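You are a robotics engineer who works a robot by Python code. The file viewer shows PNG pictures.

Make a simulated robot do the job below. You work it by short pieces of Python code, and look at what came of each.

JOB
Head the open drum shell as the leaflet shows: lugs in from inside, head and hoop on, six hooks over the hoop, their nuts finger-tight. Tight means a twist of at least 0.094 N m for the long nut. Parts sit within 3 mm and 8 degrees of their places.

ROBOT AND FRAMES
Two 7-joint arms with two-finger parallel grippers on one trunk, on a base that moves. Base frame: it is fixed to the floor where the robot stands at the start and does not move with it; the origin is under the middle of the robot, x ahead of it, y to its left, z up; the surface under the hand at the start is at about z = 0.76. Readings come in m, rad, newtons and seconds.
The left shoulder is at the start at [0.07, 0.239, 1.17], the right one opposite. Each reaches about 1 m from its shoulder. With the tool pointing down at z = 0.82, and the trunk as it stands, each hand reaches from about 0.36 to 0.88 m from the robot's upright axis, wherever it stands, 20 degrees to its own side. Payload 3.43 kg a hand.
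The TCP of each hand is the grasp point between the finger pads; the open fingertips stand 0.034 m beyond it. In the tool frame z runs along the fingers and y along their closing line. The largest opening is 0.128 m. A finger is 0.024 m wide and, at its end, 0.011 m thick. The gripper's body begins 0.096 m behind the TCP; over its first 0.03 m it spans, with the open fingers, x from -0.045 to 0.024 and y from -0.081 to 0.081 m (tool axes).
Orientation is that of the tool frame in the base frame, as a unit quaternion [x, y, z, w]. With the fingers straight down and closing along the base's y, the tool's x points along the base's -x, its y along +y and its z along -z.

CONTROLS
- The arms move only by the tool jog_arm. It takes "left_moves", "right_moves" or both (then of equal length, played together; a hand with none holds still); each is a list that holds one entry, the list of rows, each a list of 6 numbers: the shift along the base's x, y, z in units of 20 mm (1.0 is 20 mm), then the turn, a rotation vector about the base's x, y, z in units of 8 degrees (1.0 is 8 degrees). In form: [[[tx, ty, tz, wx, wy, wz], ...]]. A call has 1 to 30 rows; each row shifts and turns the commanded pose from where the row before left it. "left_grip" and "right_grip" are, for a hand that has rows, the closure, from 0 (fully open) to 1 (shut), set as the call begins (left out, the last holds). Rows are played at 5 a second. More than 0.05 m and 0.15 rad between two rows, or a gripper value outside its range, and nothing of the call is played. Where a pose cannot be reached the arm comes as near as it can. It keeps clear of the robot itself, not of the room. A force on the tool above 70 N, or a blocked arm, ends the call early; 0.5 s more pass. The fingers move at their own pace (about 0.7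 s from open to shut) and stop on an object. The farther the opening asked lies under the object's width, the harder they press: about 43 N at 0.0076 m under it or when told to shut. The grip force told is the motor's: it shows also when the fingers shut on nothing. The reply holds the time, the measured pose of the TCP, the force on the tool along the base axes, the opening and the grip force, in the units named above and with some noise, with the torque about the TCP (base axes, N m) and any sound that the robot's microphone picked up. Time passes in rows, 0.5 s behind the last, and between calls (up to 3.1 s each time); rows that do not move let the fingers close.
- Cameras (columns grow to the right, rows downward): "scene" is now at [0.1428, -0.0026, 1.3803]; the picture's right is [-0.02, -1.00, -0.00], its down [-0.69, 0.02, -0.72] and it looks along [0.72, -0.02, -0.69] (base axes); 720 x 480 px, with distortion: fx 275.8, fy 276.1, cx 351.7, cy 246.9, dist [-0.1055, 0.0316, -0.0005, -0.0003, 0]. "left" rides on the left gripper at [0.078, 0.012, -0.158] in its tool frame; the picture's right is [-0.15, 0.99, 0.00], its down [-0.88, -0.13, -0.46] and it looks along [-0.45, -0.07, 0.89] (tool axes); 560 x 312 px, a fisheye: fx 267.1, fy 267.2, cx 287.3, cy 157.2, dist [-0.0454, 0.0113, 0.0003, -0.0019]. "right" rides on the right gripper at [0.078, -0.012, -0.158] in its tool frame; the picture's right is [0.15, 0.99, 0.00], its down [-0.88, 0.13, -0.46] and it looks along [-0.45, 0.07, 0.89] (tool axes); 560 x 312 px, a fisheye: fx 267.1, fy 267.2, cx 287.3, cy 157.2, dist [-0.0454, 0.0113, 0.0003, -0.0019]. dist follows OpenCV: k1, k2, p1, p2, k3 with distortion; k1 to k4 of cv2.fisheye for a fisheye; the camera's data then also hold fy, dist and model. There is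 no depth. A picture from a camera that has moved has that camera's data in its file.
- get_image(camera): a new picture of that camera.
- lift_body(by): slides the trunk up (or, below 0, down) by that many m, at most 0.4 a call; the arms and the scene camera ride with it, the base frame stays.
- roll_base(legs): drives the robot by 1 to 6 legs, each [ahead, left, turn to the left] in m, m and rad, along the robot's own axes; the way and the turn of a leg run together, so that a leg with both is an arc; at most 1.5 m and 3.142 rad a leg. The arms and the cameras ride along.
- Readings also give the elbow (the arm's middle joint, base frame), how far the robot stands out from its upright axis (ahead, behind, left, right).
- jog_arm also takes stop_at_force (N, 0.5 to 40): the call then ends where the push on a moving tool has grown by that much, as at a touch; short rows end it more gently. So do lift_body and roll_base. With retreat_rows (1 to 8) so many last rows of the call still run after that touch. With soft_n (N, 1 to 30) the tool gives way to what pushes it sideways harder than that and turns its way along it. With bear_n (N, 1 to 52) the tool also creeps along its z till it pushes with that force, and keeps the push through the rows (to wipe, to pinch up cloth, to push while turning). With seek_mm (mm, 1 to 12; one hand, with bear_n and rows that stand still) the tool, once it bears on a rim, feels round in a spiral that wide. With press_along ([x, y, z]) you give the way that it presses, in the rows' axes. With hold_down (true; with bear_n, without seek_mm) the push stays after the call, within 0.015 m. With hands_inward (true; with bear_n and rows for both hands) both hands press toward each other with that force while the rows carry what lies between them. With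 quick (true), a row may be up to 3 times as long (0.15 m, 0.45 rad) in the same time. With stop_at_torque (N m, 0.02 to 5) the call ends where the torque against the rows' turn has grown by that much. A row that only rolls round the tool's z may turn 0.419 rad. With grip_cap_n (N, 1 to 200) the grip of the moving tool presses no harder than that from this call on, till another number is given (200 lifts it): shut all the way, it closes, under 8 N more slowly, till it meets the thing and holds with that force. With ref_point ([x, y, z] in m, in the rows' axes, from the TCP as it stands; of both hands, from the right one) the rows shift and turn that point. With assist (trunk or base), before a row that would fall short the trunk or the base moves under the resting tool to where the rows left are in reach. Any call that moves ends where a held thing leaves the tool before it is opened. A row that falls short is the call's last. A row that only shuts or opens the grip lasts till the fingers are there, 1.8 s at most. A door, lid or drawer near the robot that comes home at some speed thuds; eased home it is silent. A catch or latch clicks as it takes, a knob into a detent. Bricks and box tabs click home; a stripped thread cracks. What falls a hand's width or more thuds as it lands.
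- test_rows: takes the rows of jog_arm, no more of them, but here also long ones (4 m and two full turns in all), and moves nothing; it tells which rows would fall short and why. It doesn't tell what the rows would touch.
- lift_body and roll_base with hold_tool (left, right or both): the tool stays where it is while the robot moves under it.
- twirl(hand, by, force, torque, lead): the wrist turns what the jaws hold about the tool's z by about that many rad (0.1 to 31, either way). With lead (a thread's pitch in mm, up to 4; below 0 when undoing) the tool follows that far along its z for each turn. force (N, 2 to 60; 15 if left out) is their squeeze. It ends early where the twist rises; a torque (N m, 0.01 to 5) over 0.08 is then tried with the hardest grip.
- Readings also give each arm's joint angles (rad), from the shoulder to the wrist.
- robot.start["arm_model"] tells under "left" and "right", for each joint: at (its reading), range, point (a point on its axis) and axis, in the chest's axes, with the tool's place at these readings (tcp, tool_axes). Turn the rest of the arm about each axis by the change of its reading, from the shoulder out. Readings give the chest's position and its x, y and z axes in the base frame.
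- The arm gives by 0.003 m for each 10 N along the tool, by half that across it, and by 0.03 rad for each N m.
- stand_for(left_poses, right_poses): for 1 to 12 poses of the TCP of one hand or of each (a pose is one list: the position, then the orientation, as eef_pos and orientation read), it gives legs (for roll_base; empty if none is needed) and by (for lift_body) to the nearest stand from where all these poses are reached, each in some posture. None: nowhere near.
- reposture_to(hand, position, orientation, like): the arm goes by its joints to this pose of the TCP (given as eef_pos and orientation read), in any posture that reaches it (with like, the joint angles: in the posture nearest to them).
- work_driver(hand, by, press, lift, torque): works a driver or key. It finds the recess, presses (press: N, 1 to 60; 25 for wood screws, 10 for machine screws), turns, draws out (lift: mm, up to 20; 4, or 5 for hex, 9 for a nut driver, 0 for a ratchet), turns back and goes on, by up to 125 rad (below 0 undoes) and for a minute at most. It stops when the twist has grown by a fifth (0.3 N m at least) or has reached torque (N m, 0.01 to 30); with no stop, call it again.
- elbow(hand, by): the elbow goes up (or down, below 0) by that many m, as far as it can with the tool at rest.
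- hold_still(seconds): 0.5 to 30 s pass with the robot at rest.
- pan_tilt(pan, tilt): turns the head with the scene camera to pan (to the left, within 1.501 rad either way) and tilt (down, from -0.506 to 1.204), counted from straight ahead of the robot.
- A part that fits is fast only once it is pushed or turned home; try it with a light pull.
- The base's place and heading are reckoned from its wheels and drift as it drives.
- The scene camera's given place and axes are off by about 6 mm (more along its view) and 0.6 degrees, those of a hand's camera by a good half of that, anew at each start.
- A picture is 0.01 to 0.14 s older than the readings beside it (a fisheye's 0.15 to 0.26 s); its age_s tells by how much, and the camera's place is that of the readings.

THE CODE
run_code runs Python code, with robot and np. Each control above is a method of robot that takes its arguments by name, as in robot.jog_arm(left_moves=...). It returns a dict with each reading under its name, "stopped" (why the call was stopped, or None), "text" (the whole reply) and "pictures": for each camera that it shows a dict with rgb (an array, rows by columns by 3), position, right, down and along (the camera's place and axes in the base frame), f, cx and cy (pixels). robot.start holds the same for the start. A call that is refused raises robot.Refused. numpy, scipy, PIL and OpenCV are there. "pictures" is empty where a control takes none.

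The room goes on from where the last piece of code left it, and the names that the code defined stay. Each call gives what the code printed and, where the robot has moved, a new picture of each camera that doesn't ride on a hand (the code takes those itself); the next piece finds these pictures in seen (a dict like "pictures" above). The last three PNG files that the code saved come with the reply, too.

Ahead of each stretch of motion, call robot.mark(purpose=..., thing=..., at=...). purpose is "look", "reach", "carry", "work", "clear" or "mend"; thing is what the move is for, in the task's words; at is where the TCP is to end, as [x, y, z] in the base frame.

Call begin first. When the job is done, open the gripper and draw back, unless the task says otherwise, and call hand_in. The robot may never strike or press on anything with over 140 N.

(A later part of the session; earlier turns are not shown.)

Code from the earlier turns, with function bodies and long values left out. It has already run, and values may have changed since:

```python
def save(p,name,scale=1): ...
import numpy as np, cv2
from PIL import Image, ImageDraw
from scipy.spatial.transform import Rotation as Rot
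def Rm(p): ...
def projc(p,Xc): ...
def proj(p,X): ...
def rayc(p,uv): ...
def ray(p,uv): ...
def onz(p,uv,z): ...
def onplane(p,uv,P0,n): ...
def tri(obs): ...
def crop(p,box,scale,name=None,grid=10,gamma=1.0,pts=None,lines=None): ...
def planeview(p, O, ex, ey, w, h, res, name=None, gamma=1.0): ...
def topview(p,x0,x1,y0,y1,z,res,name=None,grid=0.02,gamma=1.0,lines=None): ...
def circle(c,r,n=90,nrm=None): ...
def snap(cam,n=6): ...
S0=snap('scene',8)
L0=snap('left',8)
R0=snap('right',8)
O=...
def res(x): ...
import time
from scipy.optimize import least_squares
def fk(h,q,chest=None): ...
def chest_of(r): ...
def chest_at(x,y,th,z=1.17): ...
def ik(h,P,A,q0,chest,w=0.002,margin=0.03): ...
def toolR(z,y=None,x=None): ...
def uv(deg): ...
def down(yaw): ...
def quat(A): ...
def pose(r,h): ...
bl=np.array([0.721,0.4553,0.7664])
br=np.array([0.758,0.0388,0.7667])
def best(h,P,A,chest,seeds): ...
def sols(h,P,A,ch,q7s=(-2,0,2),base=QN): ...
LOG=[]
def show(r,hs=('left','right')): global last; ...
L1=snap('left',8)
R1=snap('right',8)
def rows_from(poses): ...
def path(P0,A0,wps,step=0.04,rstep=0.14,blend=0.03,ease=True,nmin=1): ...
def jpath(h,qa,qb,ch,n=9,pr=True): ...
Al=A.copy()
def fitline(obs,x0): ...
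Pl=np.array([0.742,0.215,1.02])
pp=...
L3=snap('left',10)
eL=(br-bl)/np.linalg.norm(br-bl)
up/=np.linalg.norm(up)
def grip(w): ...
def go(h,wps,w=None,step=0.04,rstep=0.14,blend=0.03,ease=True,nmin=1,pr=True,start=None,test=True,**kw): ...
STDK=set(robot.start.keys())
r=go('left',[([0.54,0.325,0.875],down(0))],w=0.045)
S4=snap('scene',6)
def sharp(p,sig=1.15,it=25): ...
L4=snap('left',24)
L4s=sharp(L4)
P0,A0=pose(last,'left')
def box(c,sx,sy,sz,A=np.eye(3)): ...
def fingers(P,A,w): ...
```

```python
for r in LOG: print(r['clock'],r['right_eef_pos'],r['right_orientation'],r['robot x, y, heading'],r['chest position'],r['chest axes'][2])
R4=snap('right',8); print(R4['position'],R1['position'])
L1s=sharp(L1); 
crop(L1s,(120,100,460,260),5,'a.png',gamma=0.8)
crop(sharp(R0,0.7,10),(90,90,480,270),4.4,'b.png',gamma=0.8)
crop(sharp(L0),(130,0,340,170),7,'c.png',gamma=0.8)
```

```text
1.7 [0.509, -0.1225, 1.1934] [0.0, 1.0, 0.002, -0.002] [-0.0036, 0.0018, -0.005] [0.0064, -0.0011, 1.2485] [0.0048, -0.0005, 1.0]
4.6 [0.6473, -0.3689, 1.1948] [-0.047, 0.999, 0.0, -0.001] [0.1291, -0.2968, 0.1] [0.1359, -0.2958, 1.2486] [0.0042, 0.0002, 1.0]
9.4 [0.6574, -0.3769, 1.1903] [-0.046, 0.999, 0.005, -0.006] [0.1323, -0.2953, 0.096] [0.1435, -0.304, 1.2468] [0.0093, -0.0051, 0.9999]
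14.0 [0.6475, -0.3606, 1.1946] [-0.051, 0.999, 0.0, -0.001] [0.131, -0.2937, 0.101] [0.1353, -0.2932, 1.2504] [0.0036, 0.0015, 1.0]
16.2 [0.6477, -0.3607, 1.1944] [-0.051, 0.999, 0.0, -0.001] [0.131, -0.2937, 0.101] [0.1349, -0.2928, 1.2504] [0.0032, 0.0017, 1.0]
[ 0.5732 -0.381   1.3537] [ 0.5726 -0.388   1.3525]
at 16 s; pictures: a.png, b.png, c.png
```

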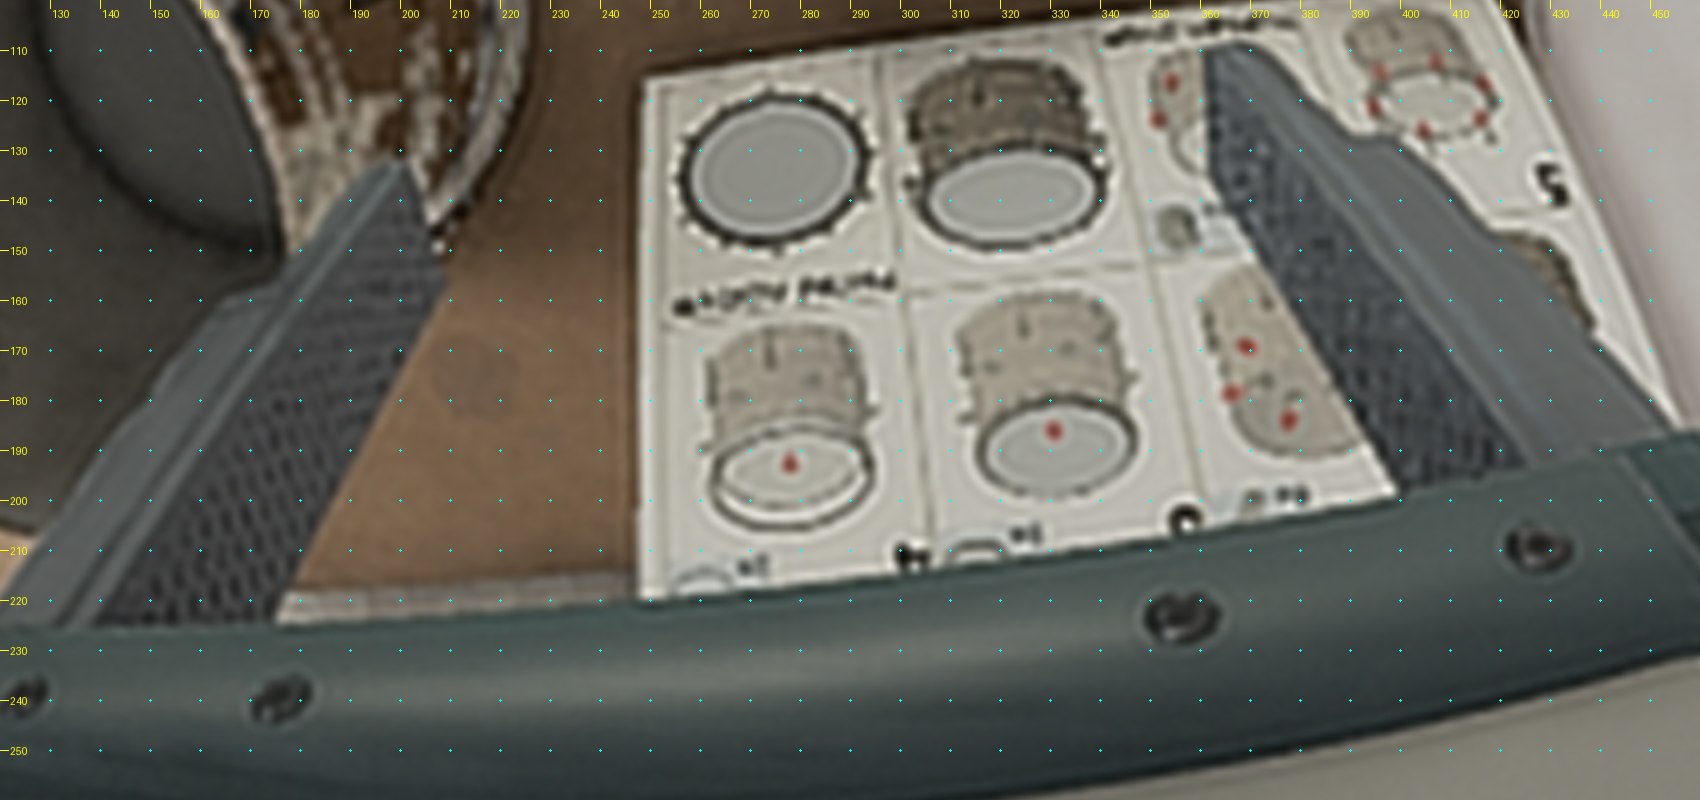

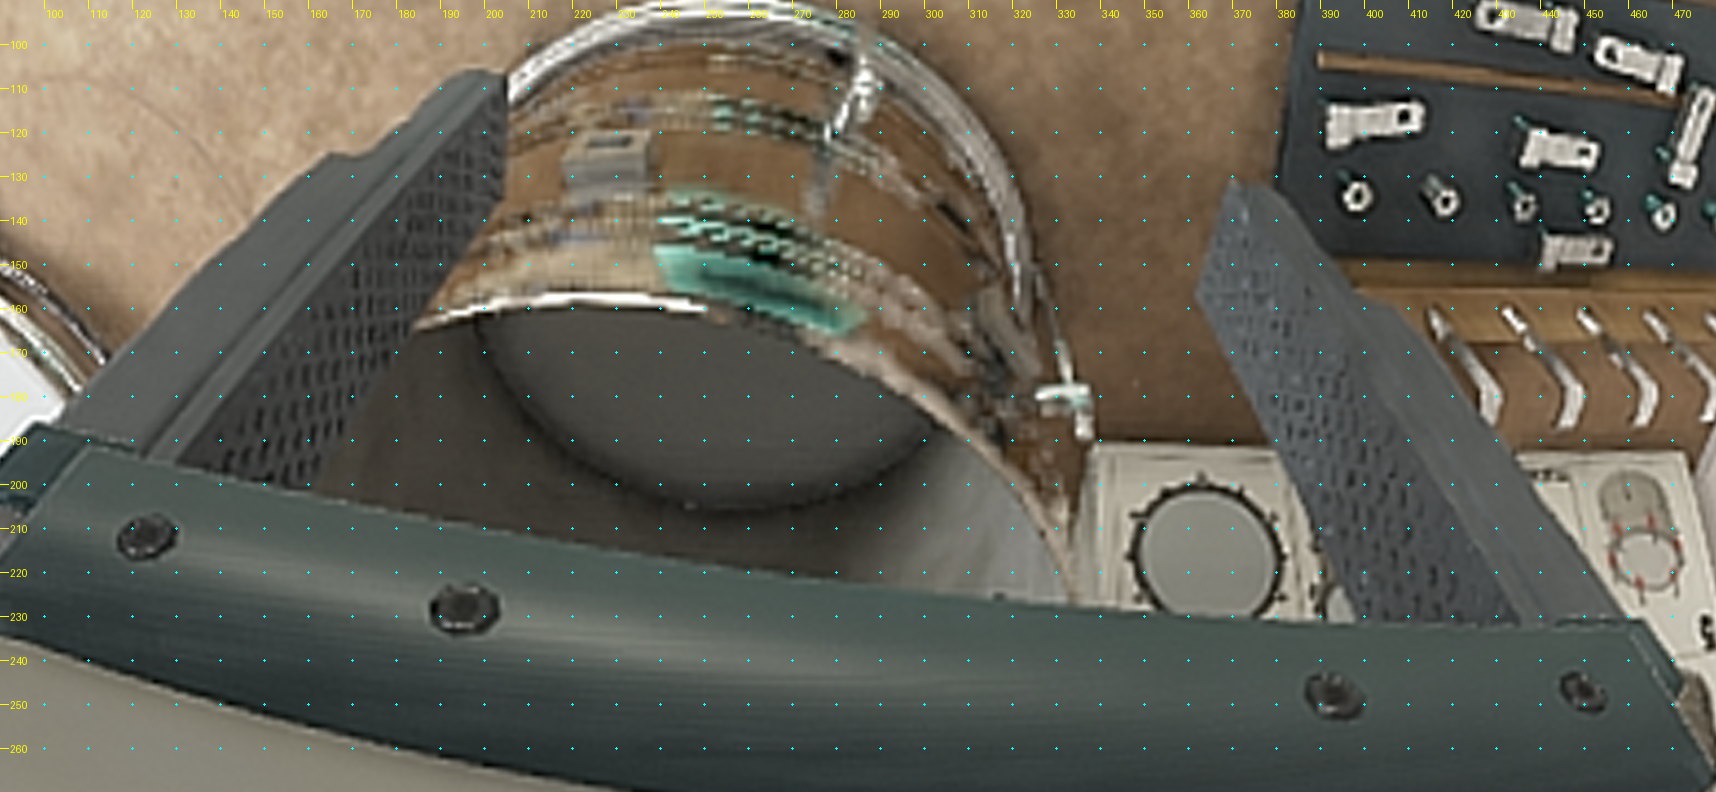

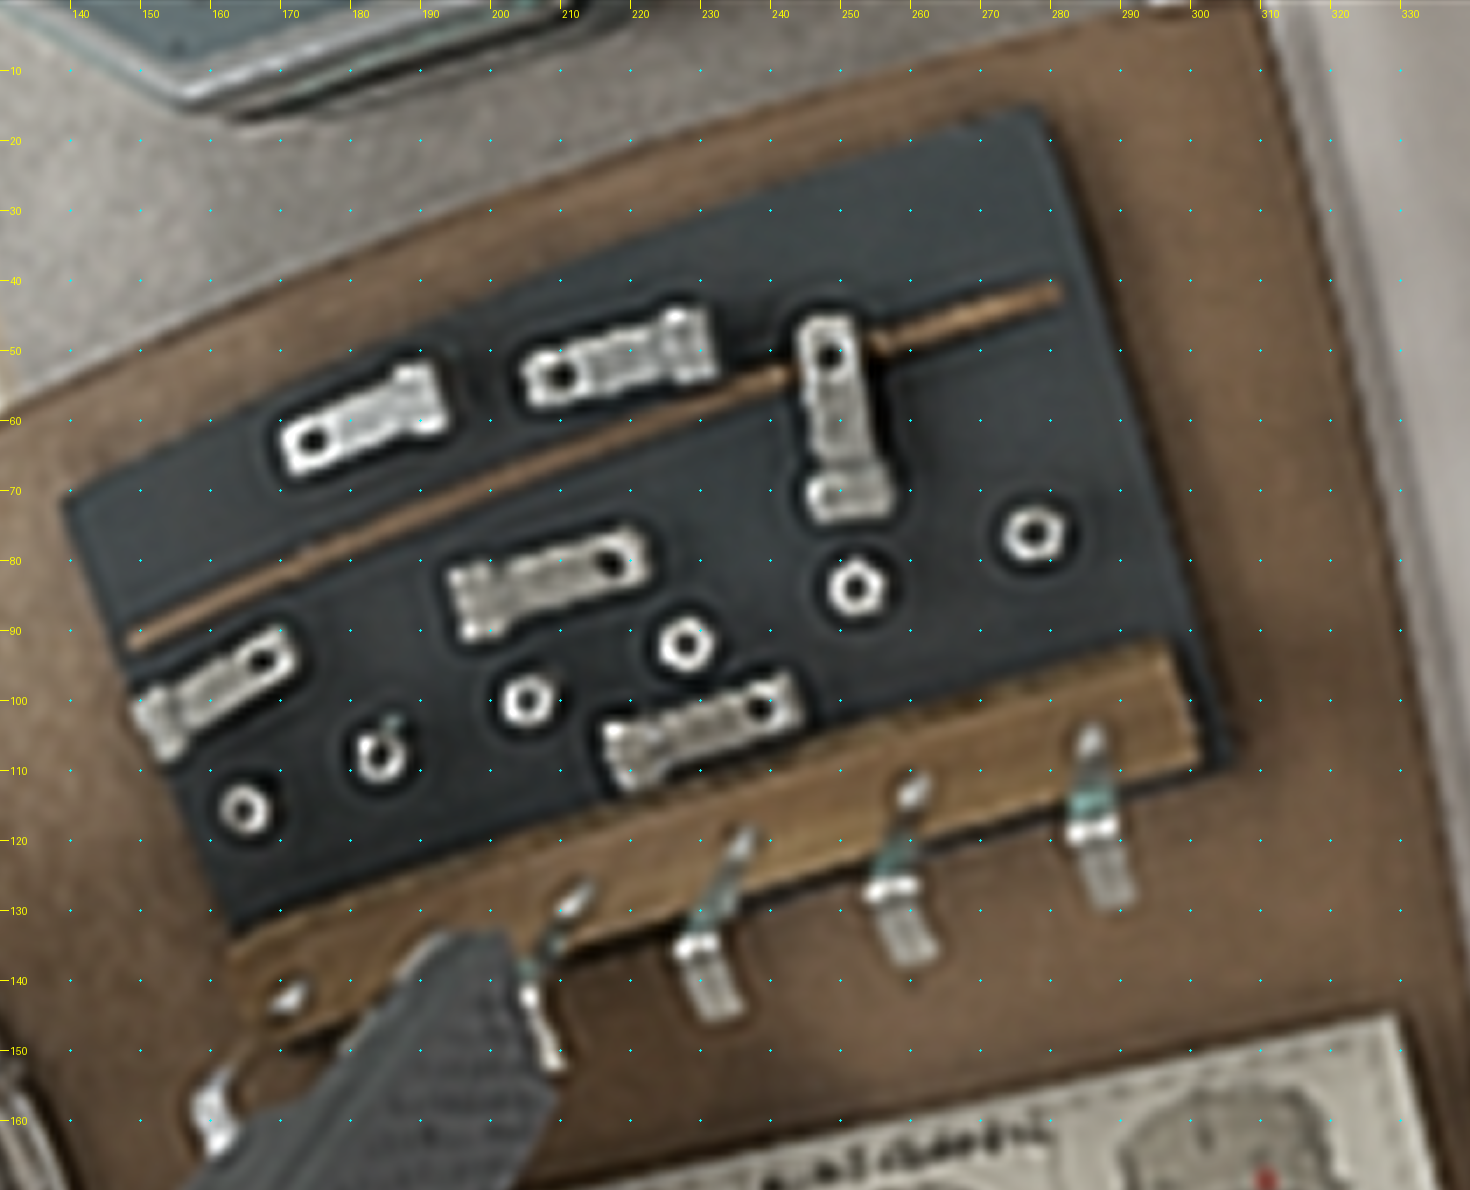

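```python
lib4=r'''
def nomcam(h):
    s=1 if h=='left' else -1; az=np.radians(8.42)*s; ti=np.radians(27.06)
    rad=np.array([np.cos(az),np.sin(az),0]); al=-np.sin(ti)*rad+np.array([0,0,np.cos(ti)]); ri=np.array([-np.sin(az),np.cos(az),0])
    return np.array([0.0777,0.0115*s,-0.1578]),np.array([ri,np.cross(al,ri),al])
def camname(p):
    return p['cam']
def tool_of(p):
    q=p.get('raw',p); c,R=nomcam(p['cam']); A=Rm(q).T@R; return q['position']-A@c,A
CAL={'left':np.zeros(6),'right':np.zeros(6),'scene':np.zeros(6)}
def corr(p,c=None,ep=None,n=None):
    raw=p.get('raw',p); c=CAL[p['cam']] if c is None else c
    if n is not None: c=c+n
    R=Rm(raw); pos=raw['position']+R.T@c[:3]; R=Rot.from_rotvec(c[3:]).as_matrix()@R
    if ep is not None:
        Z=Rot.from_rotvec([0,0,ep[2]]).as_matrix(); o=np.array([0.6,0,0]); pos=Z@(pos-o)+o+[ep[0],ep[1],0]; R=R@Z.T
    q=dict(p); q.update(position=pos,right=R[0],down=R[1],along=R[2]); q['raw']={k:raw[k] for k in('position','right','down','along')}; return q
def intool(p,c=None):
    pos,R=nomcam(p['cam']); q=dict(p); q.pop('raw',None); q.update(position=pos,right=R[0],down=R[1],along=R[2]); return corr(q,c)
def gray(p): return p['rgb'].astype(np.float32).mean(2)
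def patch(p,X,r,res,ex=np.array([1.,0,0]),ey=np.array([0,1.,0]),G=None):
    n=int(r/res); a,b=np.meshgrid(np.arange(-n,n+1)*res,np.arange(-n,n+1)*res)
    u=proj(p,np.array(X)+a.reshape(-1,1)*ex+b.reshape(-1,1)*ey).reshape(2*n+1,2*n+1,2).astype(np.float32)
    return cv2.remap(gray(p) if G is None else G,u[...,0],u[...,1],cv2.INTER_CUBIC)
def findring(p,X,kind,search=0.006):
    res=0.0002; rt={'nut':0.0095,'hole':0.0062}[kind]; n=int(rt/res); a,b=np.meshgrid(np.arange(-n,n+1)*res,np.arange(-n,n+1)*res); r=np.hypot(a,b)
    T=((r<0.0066)&(r>0.003)) if kind=='nut' else (r>0.0035)
    d=np.linalg.norm(np.array(X)-p['position'])/270; T=cv2.GaussianBlur(T.astype(np.float32),(0,0),0.7*d/res)
    I=patch(p,X,rt+search,res); M=cv2.matchTemplate(I,T,cv2.TM_CCOEFF_NORMED,mask=(r<rt).astype(np.float32))
    M=np.nan_to_num(M,nan=-1,posinf=-1,neginf=-1); j,i=np.unravel_index(M.argmax(),M.shape); m=(M.shape[0]-1)/2
    Y=np.array(X)+[(i-m)*res,(j-m)*res,0]; return proj(p,Y)[0],float(M.max()),Y
'''
open('lib4.py','w').write(lib4); exec(lib4)
def snap(cam,n=12,sh=True):
    ps=[robot.get_image(camera=cam)['pictures'][cam] for i in range(n)]
    p=dict(ps[-1]); p['rgb']=np.mean([q['rgb'].astype(np.float32) for q in ps],0); p['cam']=cam
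    p['rgb0']=p['rgb']
    if sh: p=sharp(p,*{'left':(1.15,25),'right':(0.65,8),'scene':(0.65,8)}[cam])
    return corr(p)
PIC={}
for k,ep in dict(S0=0,L0=0,R0=0,S1=1,L1=1,R1=1,L3=2,S3=2,L4=2,S4=2,R4=2).items():
    p=dict(globals()[k]); p['cam']={'S':'scene','L':'left','R':'right'}[k[0]]; p['ep']=ep; p['rgb0']=p['rgb']
    PIC[k]=corr(sharp(p,*{'left':(1.15,25),'right':(0.65,8),'scene':(0.65,8)}[p['cam']]))
FE={k:tri([(p,u) for p,u in zip([S0,L0,R0],v) if u is not None])[0] for k,v in O.items() if k in list('ABCDEF')+['N1','N2','N3','N4','N5','N6']}
OBS=[]
vis={'S0':'A B C D E N1 N2 N3 N4','L0':'A B C D E F N1 N2 N3 N4 N5 N6','R0':'A B C D E F N1 N2 N3 N4 N5 N6','L1':'C D E N1 N2 N3 N4 N5 N6','L4':'A B C D E F N1 N2 N3 N5 N6','S3':'A B C D E F N1 N2 N3 N4 N5 N6','R4':'A B C N1 N2 N3'}
off={'L4':[-0.004,0.01,0]}
for pk,s in vis.items():
    out=[]
    for f in s.split():
        u,sc,Y=findring(PIC[pk],FE[f]+off.get(pk,0),'nut' if f[0]=='N' else 'hole',0.006 if PIC[pk]['ep']==0 or pk in off else 0.012)
        out.append('%s %s %.2f'%(f,np.round((Y-FE[f])[:2]*1000,1),sc)); OBS.append([pk,f,u,sc])
    print(pk,out)
```

```text
S0 ['A [-1.2  0.6] 0.91', 'B [-2.4  1.2] 0.91', 'C [0.6 0. ] 0.89', 'D [-1.   0.6] 0.85', 'E [-0.4  0.6] 0.73', 'N1 [1.2 0.4] 0.73', 'N2 [0.4 0.8] 0.83', 'N3 [-0.8  1.8] 0.71', 'N4 [-0.6  2. ] 0.85']
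L0 ['A [ 1.4 -1.2] 0.93', 'B [ 1.4 -1. ] 0.92', 'C [ 0.6 -1.4] 0.85', 'D [ 1.2 -0.4] 0.89', 'E [-1.  -3.6] 0.90', 'F [ 2.8 -1.4] 0.94', 'N1 [-0.2  0.2] 0.79', 'N2 [ 0.4 -1. ] 0.68', 'N3 [ 0.4 -1.2] 0.87', 'N4 [ 0.4 -1.2] 0.90', 'N5 [-0.8  0. ] 0.91', 'N6 [-0.6  0. ] 0.81']
R0 ['A [ 0.  -0.4] 0.90', 'B [1.  0.2] 0.86', 'C [-0.8 -0.4] 0.97', 'D [0. 0.] 0.81', 'E [ 0.2 -0.4] 0.90', 'F [2.8 0.6] 0.88', 'N1 [-1.4 -0.8] 0.85', 'N2 [-0.4  0.2] 0.88', 'N3 [ 0.6 -0.4] 0.82', 'N4 [1.2 0. ] 0.76', 'N5 [0.8 1.6] 0.82', 'N6 [1.4 1.4] 0.81']
L1 ['C [0.  7.6] 0.88', 'D [0.4 7. ] 0.91', 'E [-0.6  5.8] 0.88', 'N1 [0.  8.2] 0.84', 'N2 [-0.2  7.8] 0.76', 'N3 [-0.2  7.6] 0.85', 'N4 [0.  7.2] 0.89', 'N5 [-1.   8.2] 0.93', 'N6 [-0.6  8.2] 0.85']
L4 ['A [-2.8  9.8] 0.89', 'B [-3.4  9.4] 0.91', 'C [-4.2 10.6] 0.90', 'D [-5.   9.4] 0.90', 'E [-7.  7.] 0.78', 'F [-2.4  7.8] 0.79', 'N1 [-5.4 12. ] 0.92', 'N2 [-5.8 11.4] 0.84', 'N3 [-5.4  9.2] 0.83', 'N5 [-6.6  9. ] 0.91', 'N6 [-6.4  8.2] 0.90']
S3 ['A [-6.6  9. ] 0.95', 'B [-8.   7.8] 0.85', 'C [-5.4  9. ] 0.89', 'D [-8.  8.] 0.87', 'E [-7.6  9.8] 0.78', 'F [-6.8  8.8] 0.82', 'N1 [-5.8  9.2] 0.70', 'N2 [-5.8 10. ] 0.71', 'N3 [-6.6 10. ] 0.69', 'N4 [-7.   9.6] 0.61', 'N5 [-8.8 10.6] 0.63', 'N6 [-9. 11.] 0.52']
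R4 ['A [-1.4 10.8] 0.91', 'B [-0.8 10.6] 0.92', 'C [-1.8  9.2] 0.84', 'N1 [1.4 1. ] 0.50', 'N2 [-1.6 10.2] 0.66', 'N3 [-1. 11.] 0.74']
at 16 s; pictures: none, as the robot has not moved
```

```python
OBS=[o for o in OBS if o[3]>0.6]
FING={'left':[((0.012,-0.06405,0.034),(202,132.7)),((-0.012,-0.06405,0.034),(209.3,157)),((0.012,0.06405,0.034),(361,109)),((-0.012,0.06405,0.034),(361.5,138)),((0.012,-0.0225,0.034),(250,124.5)),((0.012,0.0225,0.034),(308.7,115.3))],
      'right':[((0.012,-0.06405,0.034),(205.2,107)),((-0.012,-0.06405,0.034),(204.5,136)),((0.012,0.06405,0.034),(369.5,130.7)),((-0.012,0.06405,0.034),(361.8,156.5))]}
FEDGE={'left':[((-0.012,-0.06405),(175,224.5)),((-0.012,0.06405),(399.5,198.5)),((-0.012,-0.0225),(240,218))],'right':[((-0.012,-0.06405),(161,200)),((-0.012,0.06405),(398,231))]}
SCREW={'left':[(125,239.3),(176,240),(356.3,223.5),(427.7,209.5)],'right':[(123.3,211.7),(195.3,228.3),(393,248),(449.7,247)]}
EPO={0:np.zeros(3),1:np.zeros(3),2:np.zeros(3)}
def ba(PIC,OBS,FE,fixep=2,verbose=True):
    fk_=sorted({o[1] for o in OBS}); pk=sorted({o[0] for o in OBS}); eps=[e for e in sorted({PIC[k]['ep'] for k in pk}) if e!=fixep]
    cams=['left','right','scene']
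    x0=np.r_[np.concatenate([CAL[c] for c in cams]),[0.024,-0.085,0.05,0.028,0.012,0.034],np.concatenate([EPO.get(e,np.zeros(3)) for e in eps]),np.zeros(6*len(pk)),np.concatenate([FE[f] for f in fk_])]
    byp={k:[o for o in OBS if o[0]==k] for k in pk}
    def un(x):
        c={k:x[6*i:6*i+6] for i,k in enumerate(cams)}; sc=x[18:24]; i=24
        E={e:x[i+3*j:i+3*j+3] for j,e in enumerate(eps)}; E[fixep]=np.zeros(3); i+=3*len(eps)
        N={k:x[i+6*j:i+6*j+6] for j,k in enumerate(pk)}; i+=6*len(pk)
        F={f:x[i+3*j:i+3*j+3] for j,f in enumerate(fk_)}; return c,sc,E,N,F
    def res(x,pr=False):
        c,sc,E,N,F=un(x); o=[]
        for k in pk:
            p=PIC[k]; q=corr(p,c[p['cam']],E[p['ep']],N[k]); ob=byp[k]
            d=proj(q,[F[b[1]] for b in ob])-np.array([b[2] for b in ob])
            s=np.array([0.6 if b[1] in 'ABCDEF' else 0.3 for b in ob]); o+=list((d/s[:,None]).ravel())
            sw=3 if k in('S1','L1','R1') else 1
            o+=list(N[k]/np.array([3e-4]*3+[6e-4]*3)/sw)
            if pr: print(k,'rms',np.round(np.sqrt((d**2).mean()),2),np.round(N[k]*1000,1))
        for h in('left','right'):
            q=intool(PIC['L0' if h=='left' else 'R0'],c[h])
            d=proj(q,[(np.sign(f[0][0])*sc[4],f[0][1],sc[5]) for f in FING[h]])-np.array([f[1] for f in FING[h]]); o+=list(d.ravel()/0.6)
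            d2=proj(q,[(sc[0],y,sc[1]) for y in(-sc[2],-sc[3],sc[3],sc[2])])-np.array(SCREW[h]); o+=list(d2.ravel()/0.5)
            d3=[]
            for (a,b),u in FEDGE[h]:
                n=np.cross(np.array([np.sign(a)*sc[4],b,0])-q['position'],[0,0,1]); n/=np.linalg.norm(n); d3.append(ray(q,u)[0]@n*267)
            o+=list(np.array(d3)/0.8)
            if pr: print(h,np.round(d.ravel(),1),np.round(d2.ravel(),1),np.round(d3,1))
            o+=list(c[h]/np.array([0.003]*3+[0.005]*3))
        o+=list(c['scene']/np.array([0.005]*3+[0.008]*3)); o+=[(sc[4]-0.012)/0.0005,(sc[5]-0.034)/0.0005]
        for e in eps: o+=list(E[e]/np.array([0.02,0.02,0.03]))
        nz=[F[f][2] for f in fk_ if f[0]=='N']; o+=list((np.array(nz)-np.mean(nz))/0.0002)
        return np.array(o)
    s=least_squares(res,x0,x_scale=1e-3,loss='soft_l1',f_scale=2); c,sc,E,N,F=un(s.x)
    if verbose:
        res(s.x,True); sd=np.sqrt(np.diag(np.linalg.inv(s.jac.T@s.jac)))
        for i,k in enumerate(cams): print(k,np.round(c[k]*1000,2),'+-',np.round(sd[6*i:6*i+6]*1000,1))
        print(sc,E)
    return c,E,F
c,E,F=ba(PIC,OBS,FE)
for k,v in F.items(): print(k,v)
```

```text
L0 rms 0.14 [ 0.1  0.   0.   0.  -0.1 -0.1]
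L1 rms 0.11 [-0.  -0.1  0.2 -0.   0.1  0.1]
L4 rms 0.12 [-0.   0.1 -0.1  0.1  0.1  0. ]
R0 rms 0.15 [-0.  -0.   0.  -0.1  0.1  0.2]
R4 rms 0.1 [-0.  -0.   0.  -0.1  0.   0.1]
S0 rms 0.17 [ 0.   0.   0.   0.1 -0.1  0. ]
S3 rms 0.1 [-0.  -0.   0.  -0.1  0.  -0.1]
left [-0.1 -0.5 -0.   0.6 -0.4  0.2  0.4 -1.3  0.8 -0.6 -0.5  0.3] [-0.4  0.3  0.3 -0.2  0.1 -0.1 -0.3  0.1] [ 0.2  0.2 -1.5]
right [ 0.4  0.1  0.  -0.6  0.2  0.5  0.2  1.1] [-0.1  0.  -0.1 -0.3 -0.1  0.   0.   0.1] [-0.4 -0.1]
left [ 4.56  1.51 -2.67 -1.24  0.64 -2.5 ] +- [0.5 0.5 0.7 2.4 2.2 1.6]
right [-0.05  1.43  4.37  0.51 -2.75  6.52] +- [0.3 0.5 0.7 2.4 1.5 1.4]
scene [-1.66  2.07  7.3   2.75 -2.05 -7.53] +- [2.8 3.7 3.6 5.1 4.2 2.7]
[ 0.0239 -0.1039  0.0516  0.0283  0.0118  0.034 ] {0: array([-0.0026,  0.01  ,  0.0041]), 1: array([-0.0016, -0.0021,  0.0014]), 2: array([0., 0., 0.])}
A [0.4858 0.1872 0.7771]
B [0.4858 0.2652 0.7774]
C [0.5462 0.1534 0.7772]
D [0.5409 0.267  0.7776]
E [0.591  0.3015 0.7781]
F [0.4959 0.3393 0.781 ]
N1 [0.5884 0.1378 0.7849]
N2 [0.5813 0.1876 0.7849]
N3 [0.5742 0.2367 0.785 ]
N4 [0.5674 0.2864 0.785 ]
N5 [0.5603 0.3359 0.785 ]
N6 [0.5536 0.3857 0.7849]
at 16 s; pictures: none, as the robot has not moved
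```

```python
CAL.update({k:v.copy() for k,v in c.items()}); EPO.update(E); FE.update(F)
for k in PIC: PIC[k]=corr(PIC[k],None,EPO[PIC[k]['ep']])
lib5=r'''
PSF={'left':1.15,'right':0.65,'scene':0.6}
def boxfaces(lo,hi,tag):
    x0,y0,z0=lo;x1,y1,z1=hi
    return [(tag+'+z',[(x0,y0,z1),(x1,y0,z1),(x1,y1,z1),(x0,y1,z1)]),(tag+'-z',[(x0,y0,z0),(x0,y1,z0),(x1,y1,z0),(x1,y0,z0)]),
            (tag+'+x',[(x1,y0,z0),(x1,y1,z0),(x1,y1,z1),(x1,y0,z1)]),(tag+'-x',[(x0,y0,z0),(x0,y0,z1),(x0,y1,z1),(x0,y1,z0)]),
            (tag+'+y',[(x0,y1,z0),(x0,y1,z1),(x1,y1,z1),(x1,y1,z0)]),(tag+'-y',[(x0,y0,z0),(x1,y0,z0),(x1,y0,z1),(x0,y0,z1)])]
def render(p,faces,roi,ss=6):
    """faces: list of (tag, Nx3 world pts), painter order. returns dict tag->blurred coverage"""
    x0,y0,x1,y1=roi; W,H=x1-x0,y1-y0; ID=np.zeros((H*ss,W*ss),np.uint8); tags={}
    for t,V in faces:
        V=np.array(V)
        n=np.cross(V[1]-V[0],V[2]-V[1])
        if n@(p['position']-V[0])<=0: continue
        u=(proj(p,V)-[x0,y0]+0.5)*ss-0.5
        k=tags.setdefault(t,len(tags)+1); cv2.fillPoly(ID,[np.round(u*16).astype(np.int32)],k,cv2.LINE_8,4)
    out={}
    for t,k in tags.items():
        m=(ID==k).astype(np.float32).reshape(H,ss,W,ss).mean((1,3)); out[t]=cv2.GaussianBlur(m,(0,0),PSF[p['cam']])
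    return out
def photores(p,faces,roi,mask,ret=False):
    x0,y0,x1,y1=roi; I=p['rgb0'][y0:y1,x0:x1].mean(2); cov=render(p,faces,roi)
    yy,xx=np.mgrid[0:y1-y0,0:x1-x0]; bg=1-sum(cov.values())
    B=np.stack([bg,bg*xx/30,bg*yy/30]+list(cov.values()),-1)[mask]
    lam=0.3; m0=np.r_[np.median(I[mask]),0,0,[np.median(I[mask])]*len(cov)]
    co=np.linalg.solve(B.T@B+lam*0.1*np.eye(B.shape[1]),B.T@I[mask]+lam*0.1*m0); r=B@co-I[mask]
    if ret:
        M=I.copy(); M[mask]=B@co; return I,M,dict(zip(cov,np.round(co[3:])))
    return r
def roi_of(p,pts,m=3):
    u=proj(p,pts); H,W=p['rgb'].shape[:2]
    roi=(max(0,int(u[:,0].min())-m-3),max(0,int(u[:,1].min())-m-3),min(W,int(u[:,0].max())+m+4),min(H,int(u[:,1].max())+m+4))
    mask=np.zeros((roi[3]-roi[1],roi[2]-roi[0]),np.uint8); cv2.fillConvexPoly(mask,cv2.convexHull(np.round(u-roi[:2]).astype(np.int32)),1)
    return roi,cv2.dilate(mask,cv2.getStructuringElement(cv2.MORPH_ELLIPSE,(2*m+1,2*m+1)))>0
def lsq(fun,x0,steps,it=15,pr=False,fs=12.0):
    x=np.array(x0,float); steps=np.array(steps,float); cost=lambda r:np.sum(np.sqrt(1+(r/fs)**2)); r=fun(x); lam=1e-3
    for k in range(it):
        J=np.stack([(fun(x+np.eye(len(x))[i]*steps[i])-fun(x-np.eye(len(x))[i]*steps[i]))/2 for i in range(len(x))],1)
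        w=1/np.sqrt(1+(r/fs)**2); H=J.T@(J*w[:,None]); g=J.T@(r*w); ok=False
        for t in range(6):
            d=-np.linalg.solve(H+lam*np.diag(np.diag(H)+1e-6),g); r2=fun(x+d*steps)
            if cost(r2)<cost(r): x=x+d*steps; r=r2; lam/=3; ok=True; break
            lam*=8
        if not ok or np.abs(d).max()<0.03: break
    return x,np.sqrt((r**2).mean())
# lug frame: origin at the head's front (shoulder) centre, x toward the tip
def lugR(yaw,pitch,roll=0): return Rot.from_euler('ZYX',[yaw,pitch,roll]).as_matrix()
def lugfaces(p,O,R,d):
    lh,wh,hh,ls,ws,hs,le=d[:7]; dz=d[7] if len(d)>7 else 0
    head=boxfaces((-lh,-wh/2,-hh/2),(0,wh/2,hh/2),'h'); sh=[f for f in boxfaces((0,-ws/2,dz-hs/2),(ls,ws/2,dz+hs/2),'s') if f[0]!='s-x']
    t=np.linspace(0,2*np.pi,17)[:-1]
    for tag,r,z in(('ck',0.0052,0),('eye',0.0034,-0.0015)): sh.append((tag,[(le+r*np.cos(a),r*np.sin(a),dz+hs/2+z) for a in t]))
    F=head+sh if (R.T@(p['position']-O))[0]>0 else sh+head
    return [(tg,np.array(V)@R.T+O) for tg,V in F]
'''
open('lib5.py','w').write(lib5); exec(lib5)
yaws={'A':-86,'B':-90,'C':104,'D':93,'E':96,'F':177.5}
D0=[0.012,0.020,0.016,0.041,0.0145,0.010,0.032,0]
views={'A':['L4','L0','R0','S3','S0'],'B':['L4','L0','R0','S3','S0'],'D':['L4','L0','R0','S3','S0'],'F':['L4','L0','R0','S3'],'C':['L4','L0','R0','S3','S0'],'E':['L0','R0','S3','L1']}
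LG={k:np.r_[(FE[k]-0.032*uv(yaws[k]))[:2],0.774,np.radians(yaws[k]),0.0] for k in yaws}
def mk(k,d):
    x=LG[k]; return {v:roi_of(PIC[v],np.vstack([f[1] for f in lugfaces(PIC[v],x[:3],lugR(x[3],x[4]),d)]),2) for v in views[k]}
def rl(k,x,d,ro): return np.concatenate([photores(PIC[v],lugfaces(PIC[v],x[:3],lugR(x[3],x[4]),d),*ro[v]) for v in views[k]])
t0=time.time(); d=np.array(D0)
for k in LG:
    ro=mk(k,d); LG[k],rms=lsq(lambda x:rl(k,x,d,ro),LG[k],[3e-4]*3+[0.01,0.02]); print(k,LG[k][:3],np.degrees(LG[k][3:]),rms)
ks=['A','B','D','F']; ros={k:mk(k,d) for k in ks}
x,rms=lsq(lambda x:np.concatenate([rl(k,x[8+5*i:13+5*i],x[:8],ros[k]) for i,k in enumerate(ks)]),np.r_[d,np.concatenate([LG[k] for k in ks])],[3e-4]*8+([3e-4]*3+[0.01,0.02])*4,it=10)
print(x[:8]*1000,rms,time.time()-t0)
for i,k in enumerate(ks): print(k,x[8+5*i:11+5*i],np.degrees(x[11+5*i:13+5*i]))
tiles=[]
for i,k in enumerate(ks):
    row=[]
    for v in views[k][:4]:
        I,M,co=photores(PIC[v],lugfaces(PIC[v],x[8+5*i:11+5*i],lugR(*x[11+5*i:13+5*i]),x[:8]),*ros[k][v],ret=True)
        for Z in(I,M): row.append(cv2.resize(Z,(200,200),interpolation=cv2.INTER_CUBIC))
    tiles.append(np.hstack(row))
Image.fromarray(np.clip(np.vstack(tiles),0,255).astype(np.uint8)).save('a.png')
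```

```text
A [0.4822 0.2194 0.7765] [-83.4027   4.1859] 11.592412471327972
B [0.4852 0.2972 0.7762] [-88.9802   3.374 ] 15.945750405574262
C [0.5542 0.1222 0.7767] [104.2058   4.8066] 12.6318139092841
D [0.5425 0.2348 0.7768] [93.4134  3.1245] 11.756732797803625
E [0.5946 0.2692 0.7766] [97.1682  2.9021] 14.394104480145094
F [0.528  0.3381 0.7766] [177.9112  -0.1999] 15.716038124278496
[12.5177 20.5105 15.4724 42.444  14.9995  9.4564 32.2443 -0.9091] 12.480551387283905 22.79220485687256
A [0.4822 0.2194 0.7772] [-83.3447   5.2879]
B [0.4849 0.2973 0.777 ] [-88.5159   4.2517]
D [0.5424 0.2348 0.7775] [93.0833  3.8255]
F [0.5282 0.3382 0.7775] [177.9513  -0.0655]
at 16 s; pictures: a.png
```

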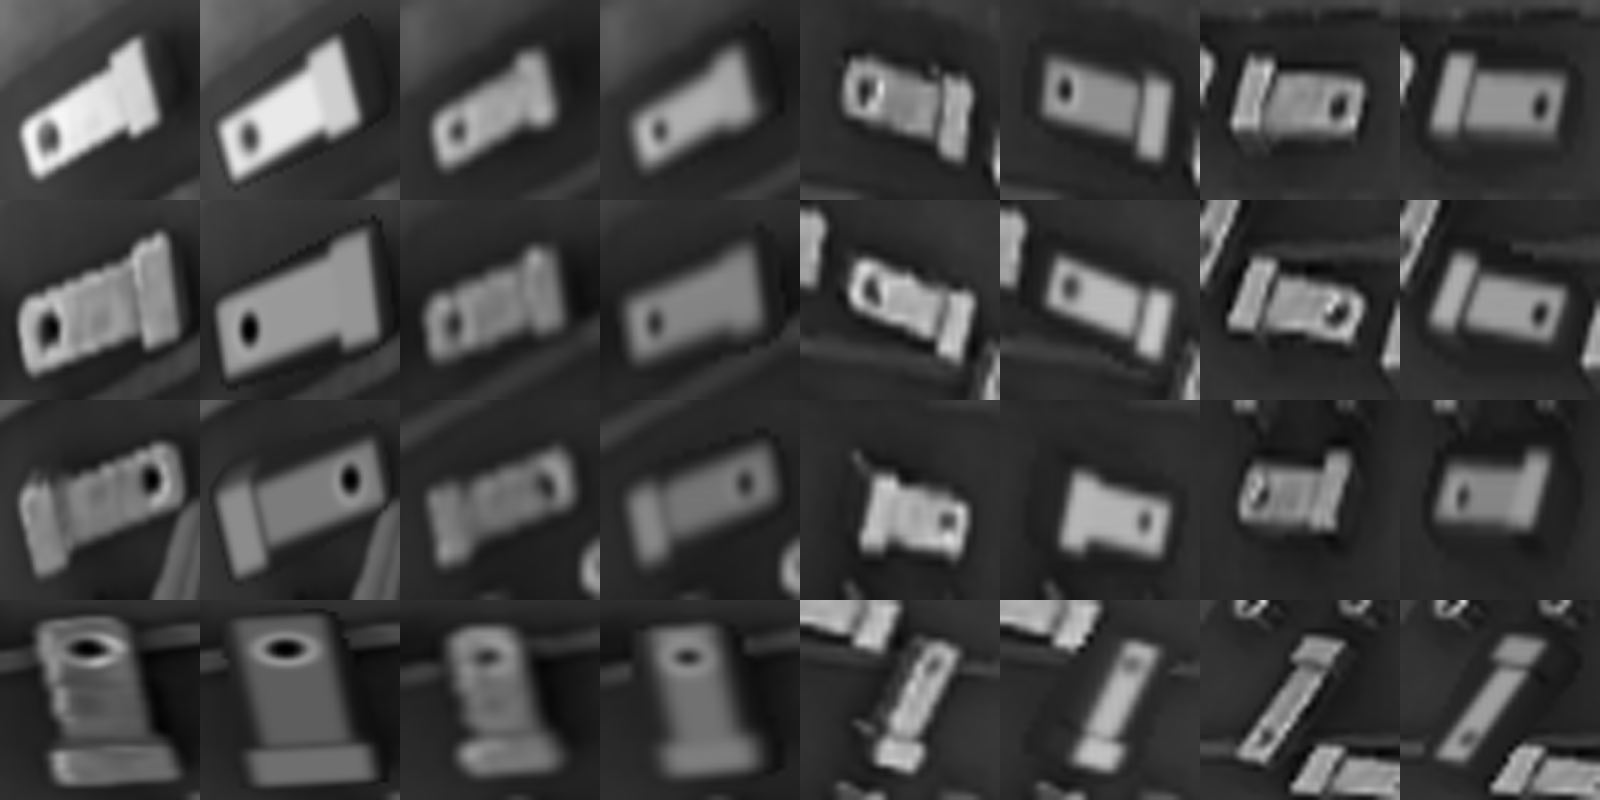

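```python
for i,k in enumerate(ks): LG[k]=x[8+5*i:13+5*i].copy()
DL=x[:8].copy()
R4=snap('right',24); R4['ep']=2; PIC['R4']=R4; S4=snap('scene',24); S4['ep']=2; PIC['S4']=S4
crop(R4,(300,40,490,240),7,'a.png',gamma=0.8)
crop(S4,(240,205,390,375),8,'b.png',gamma=0.8)
crop(PIC['L1'],(50,40,230,220),7,'c.png',gamma=0.7)
```

```text
at 16 s; pictures: a.png, b.png, c.png
```

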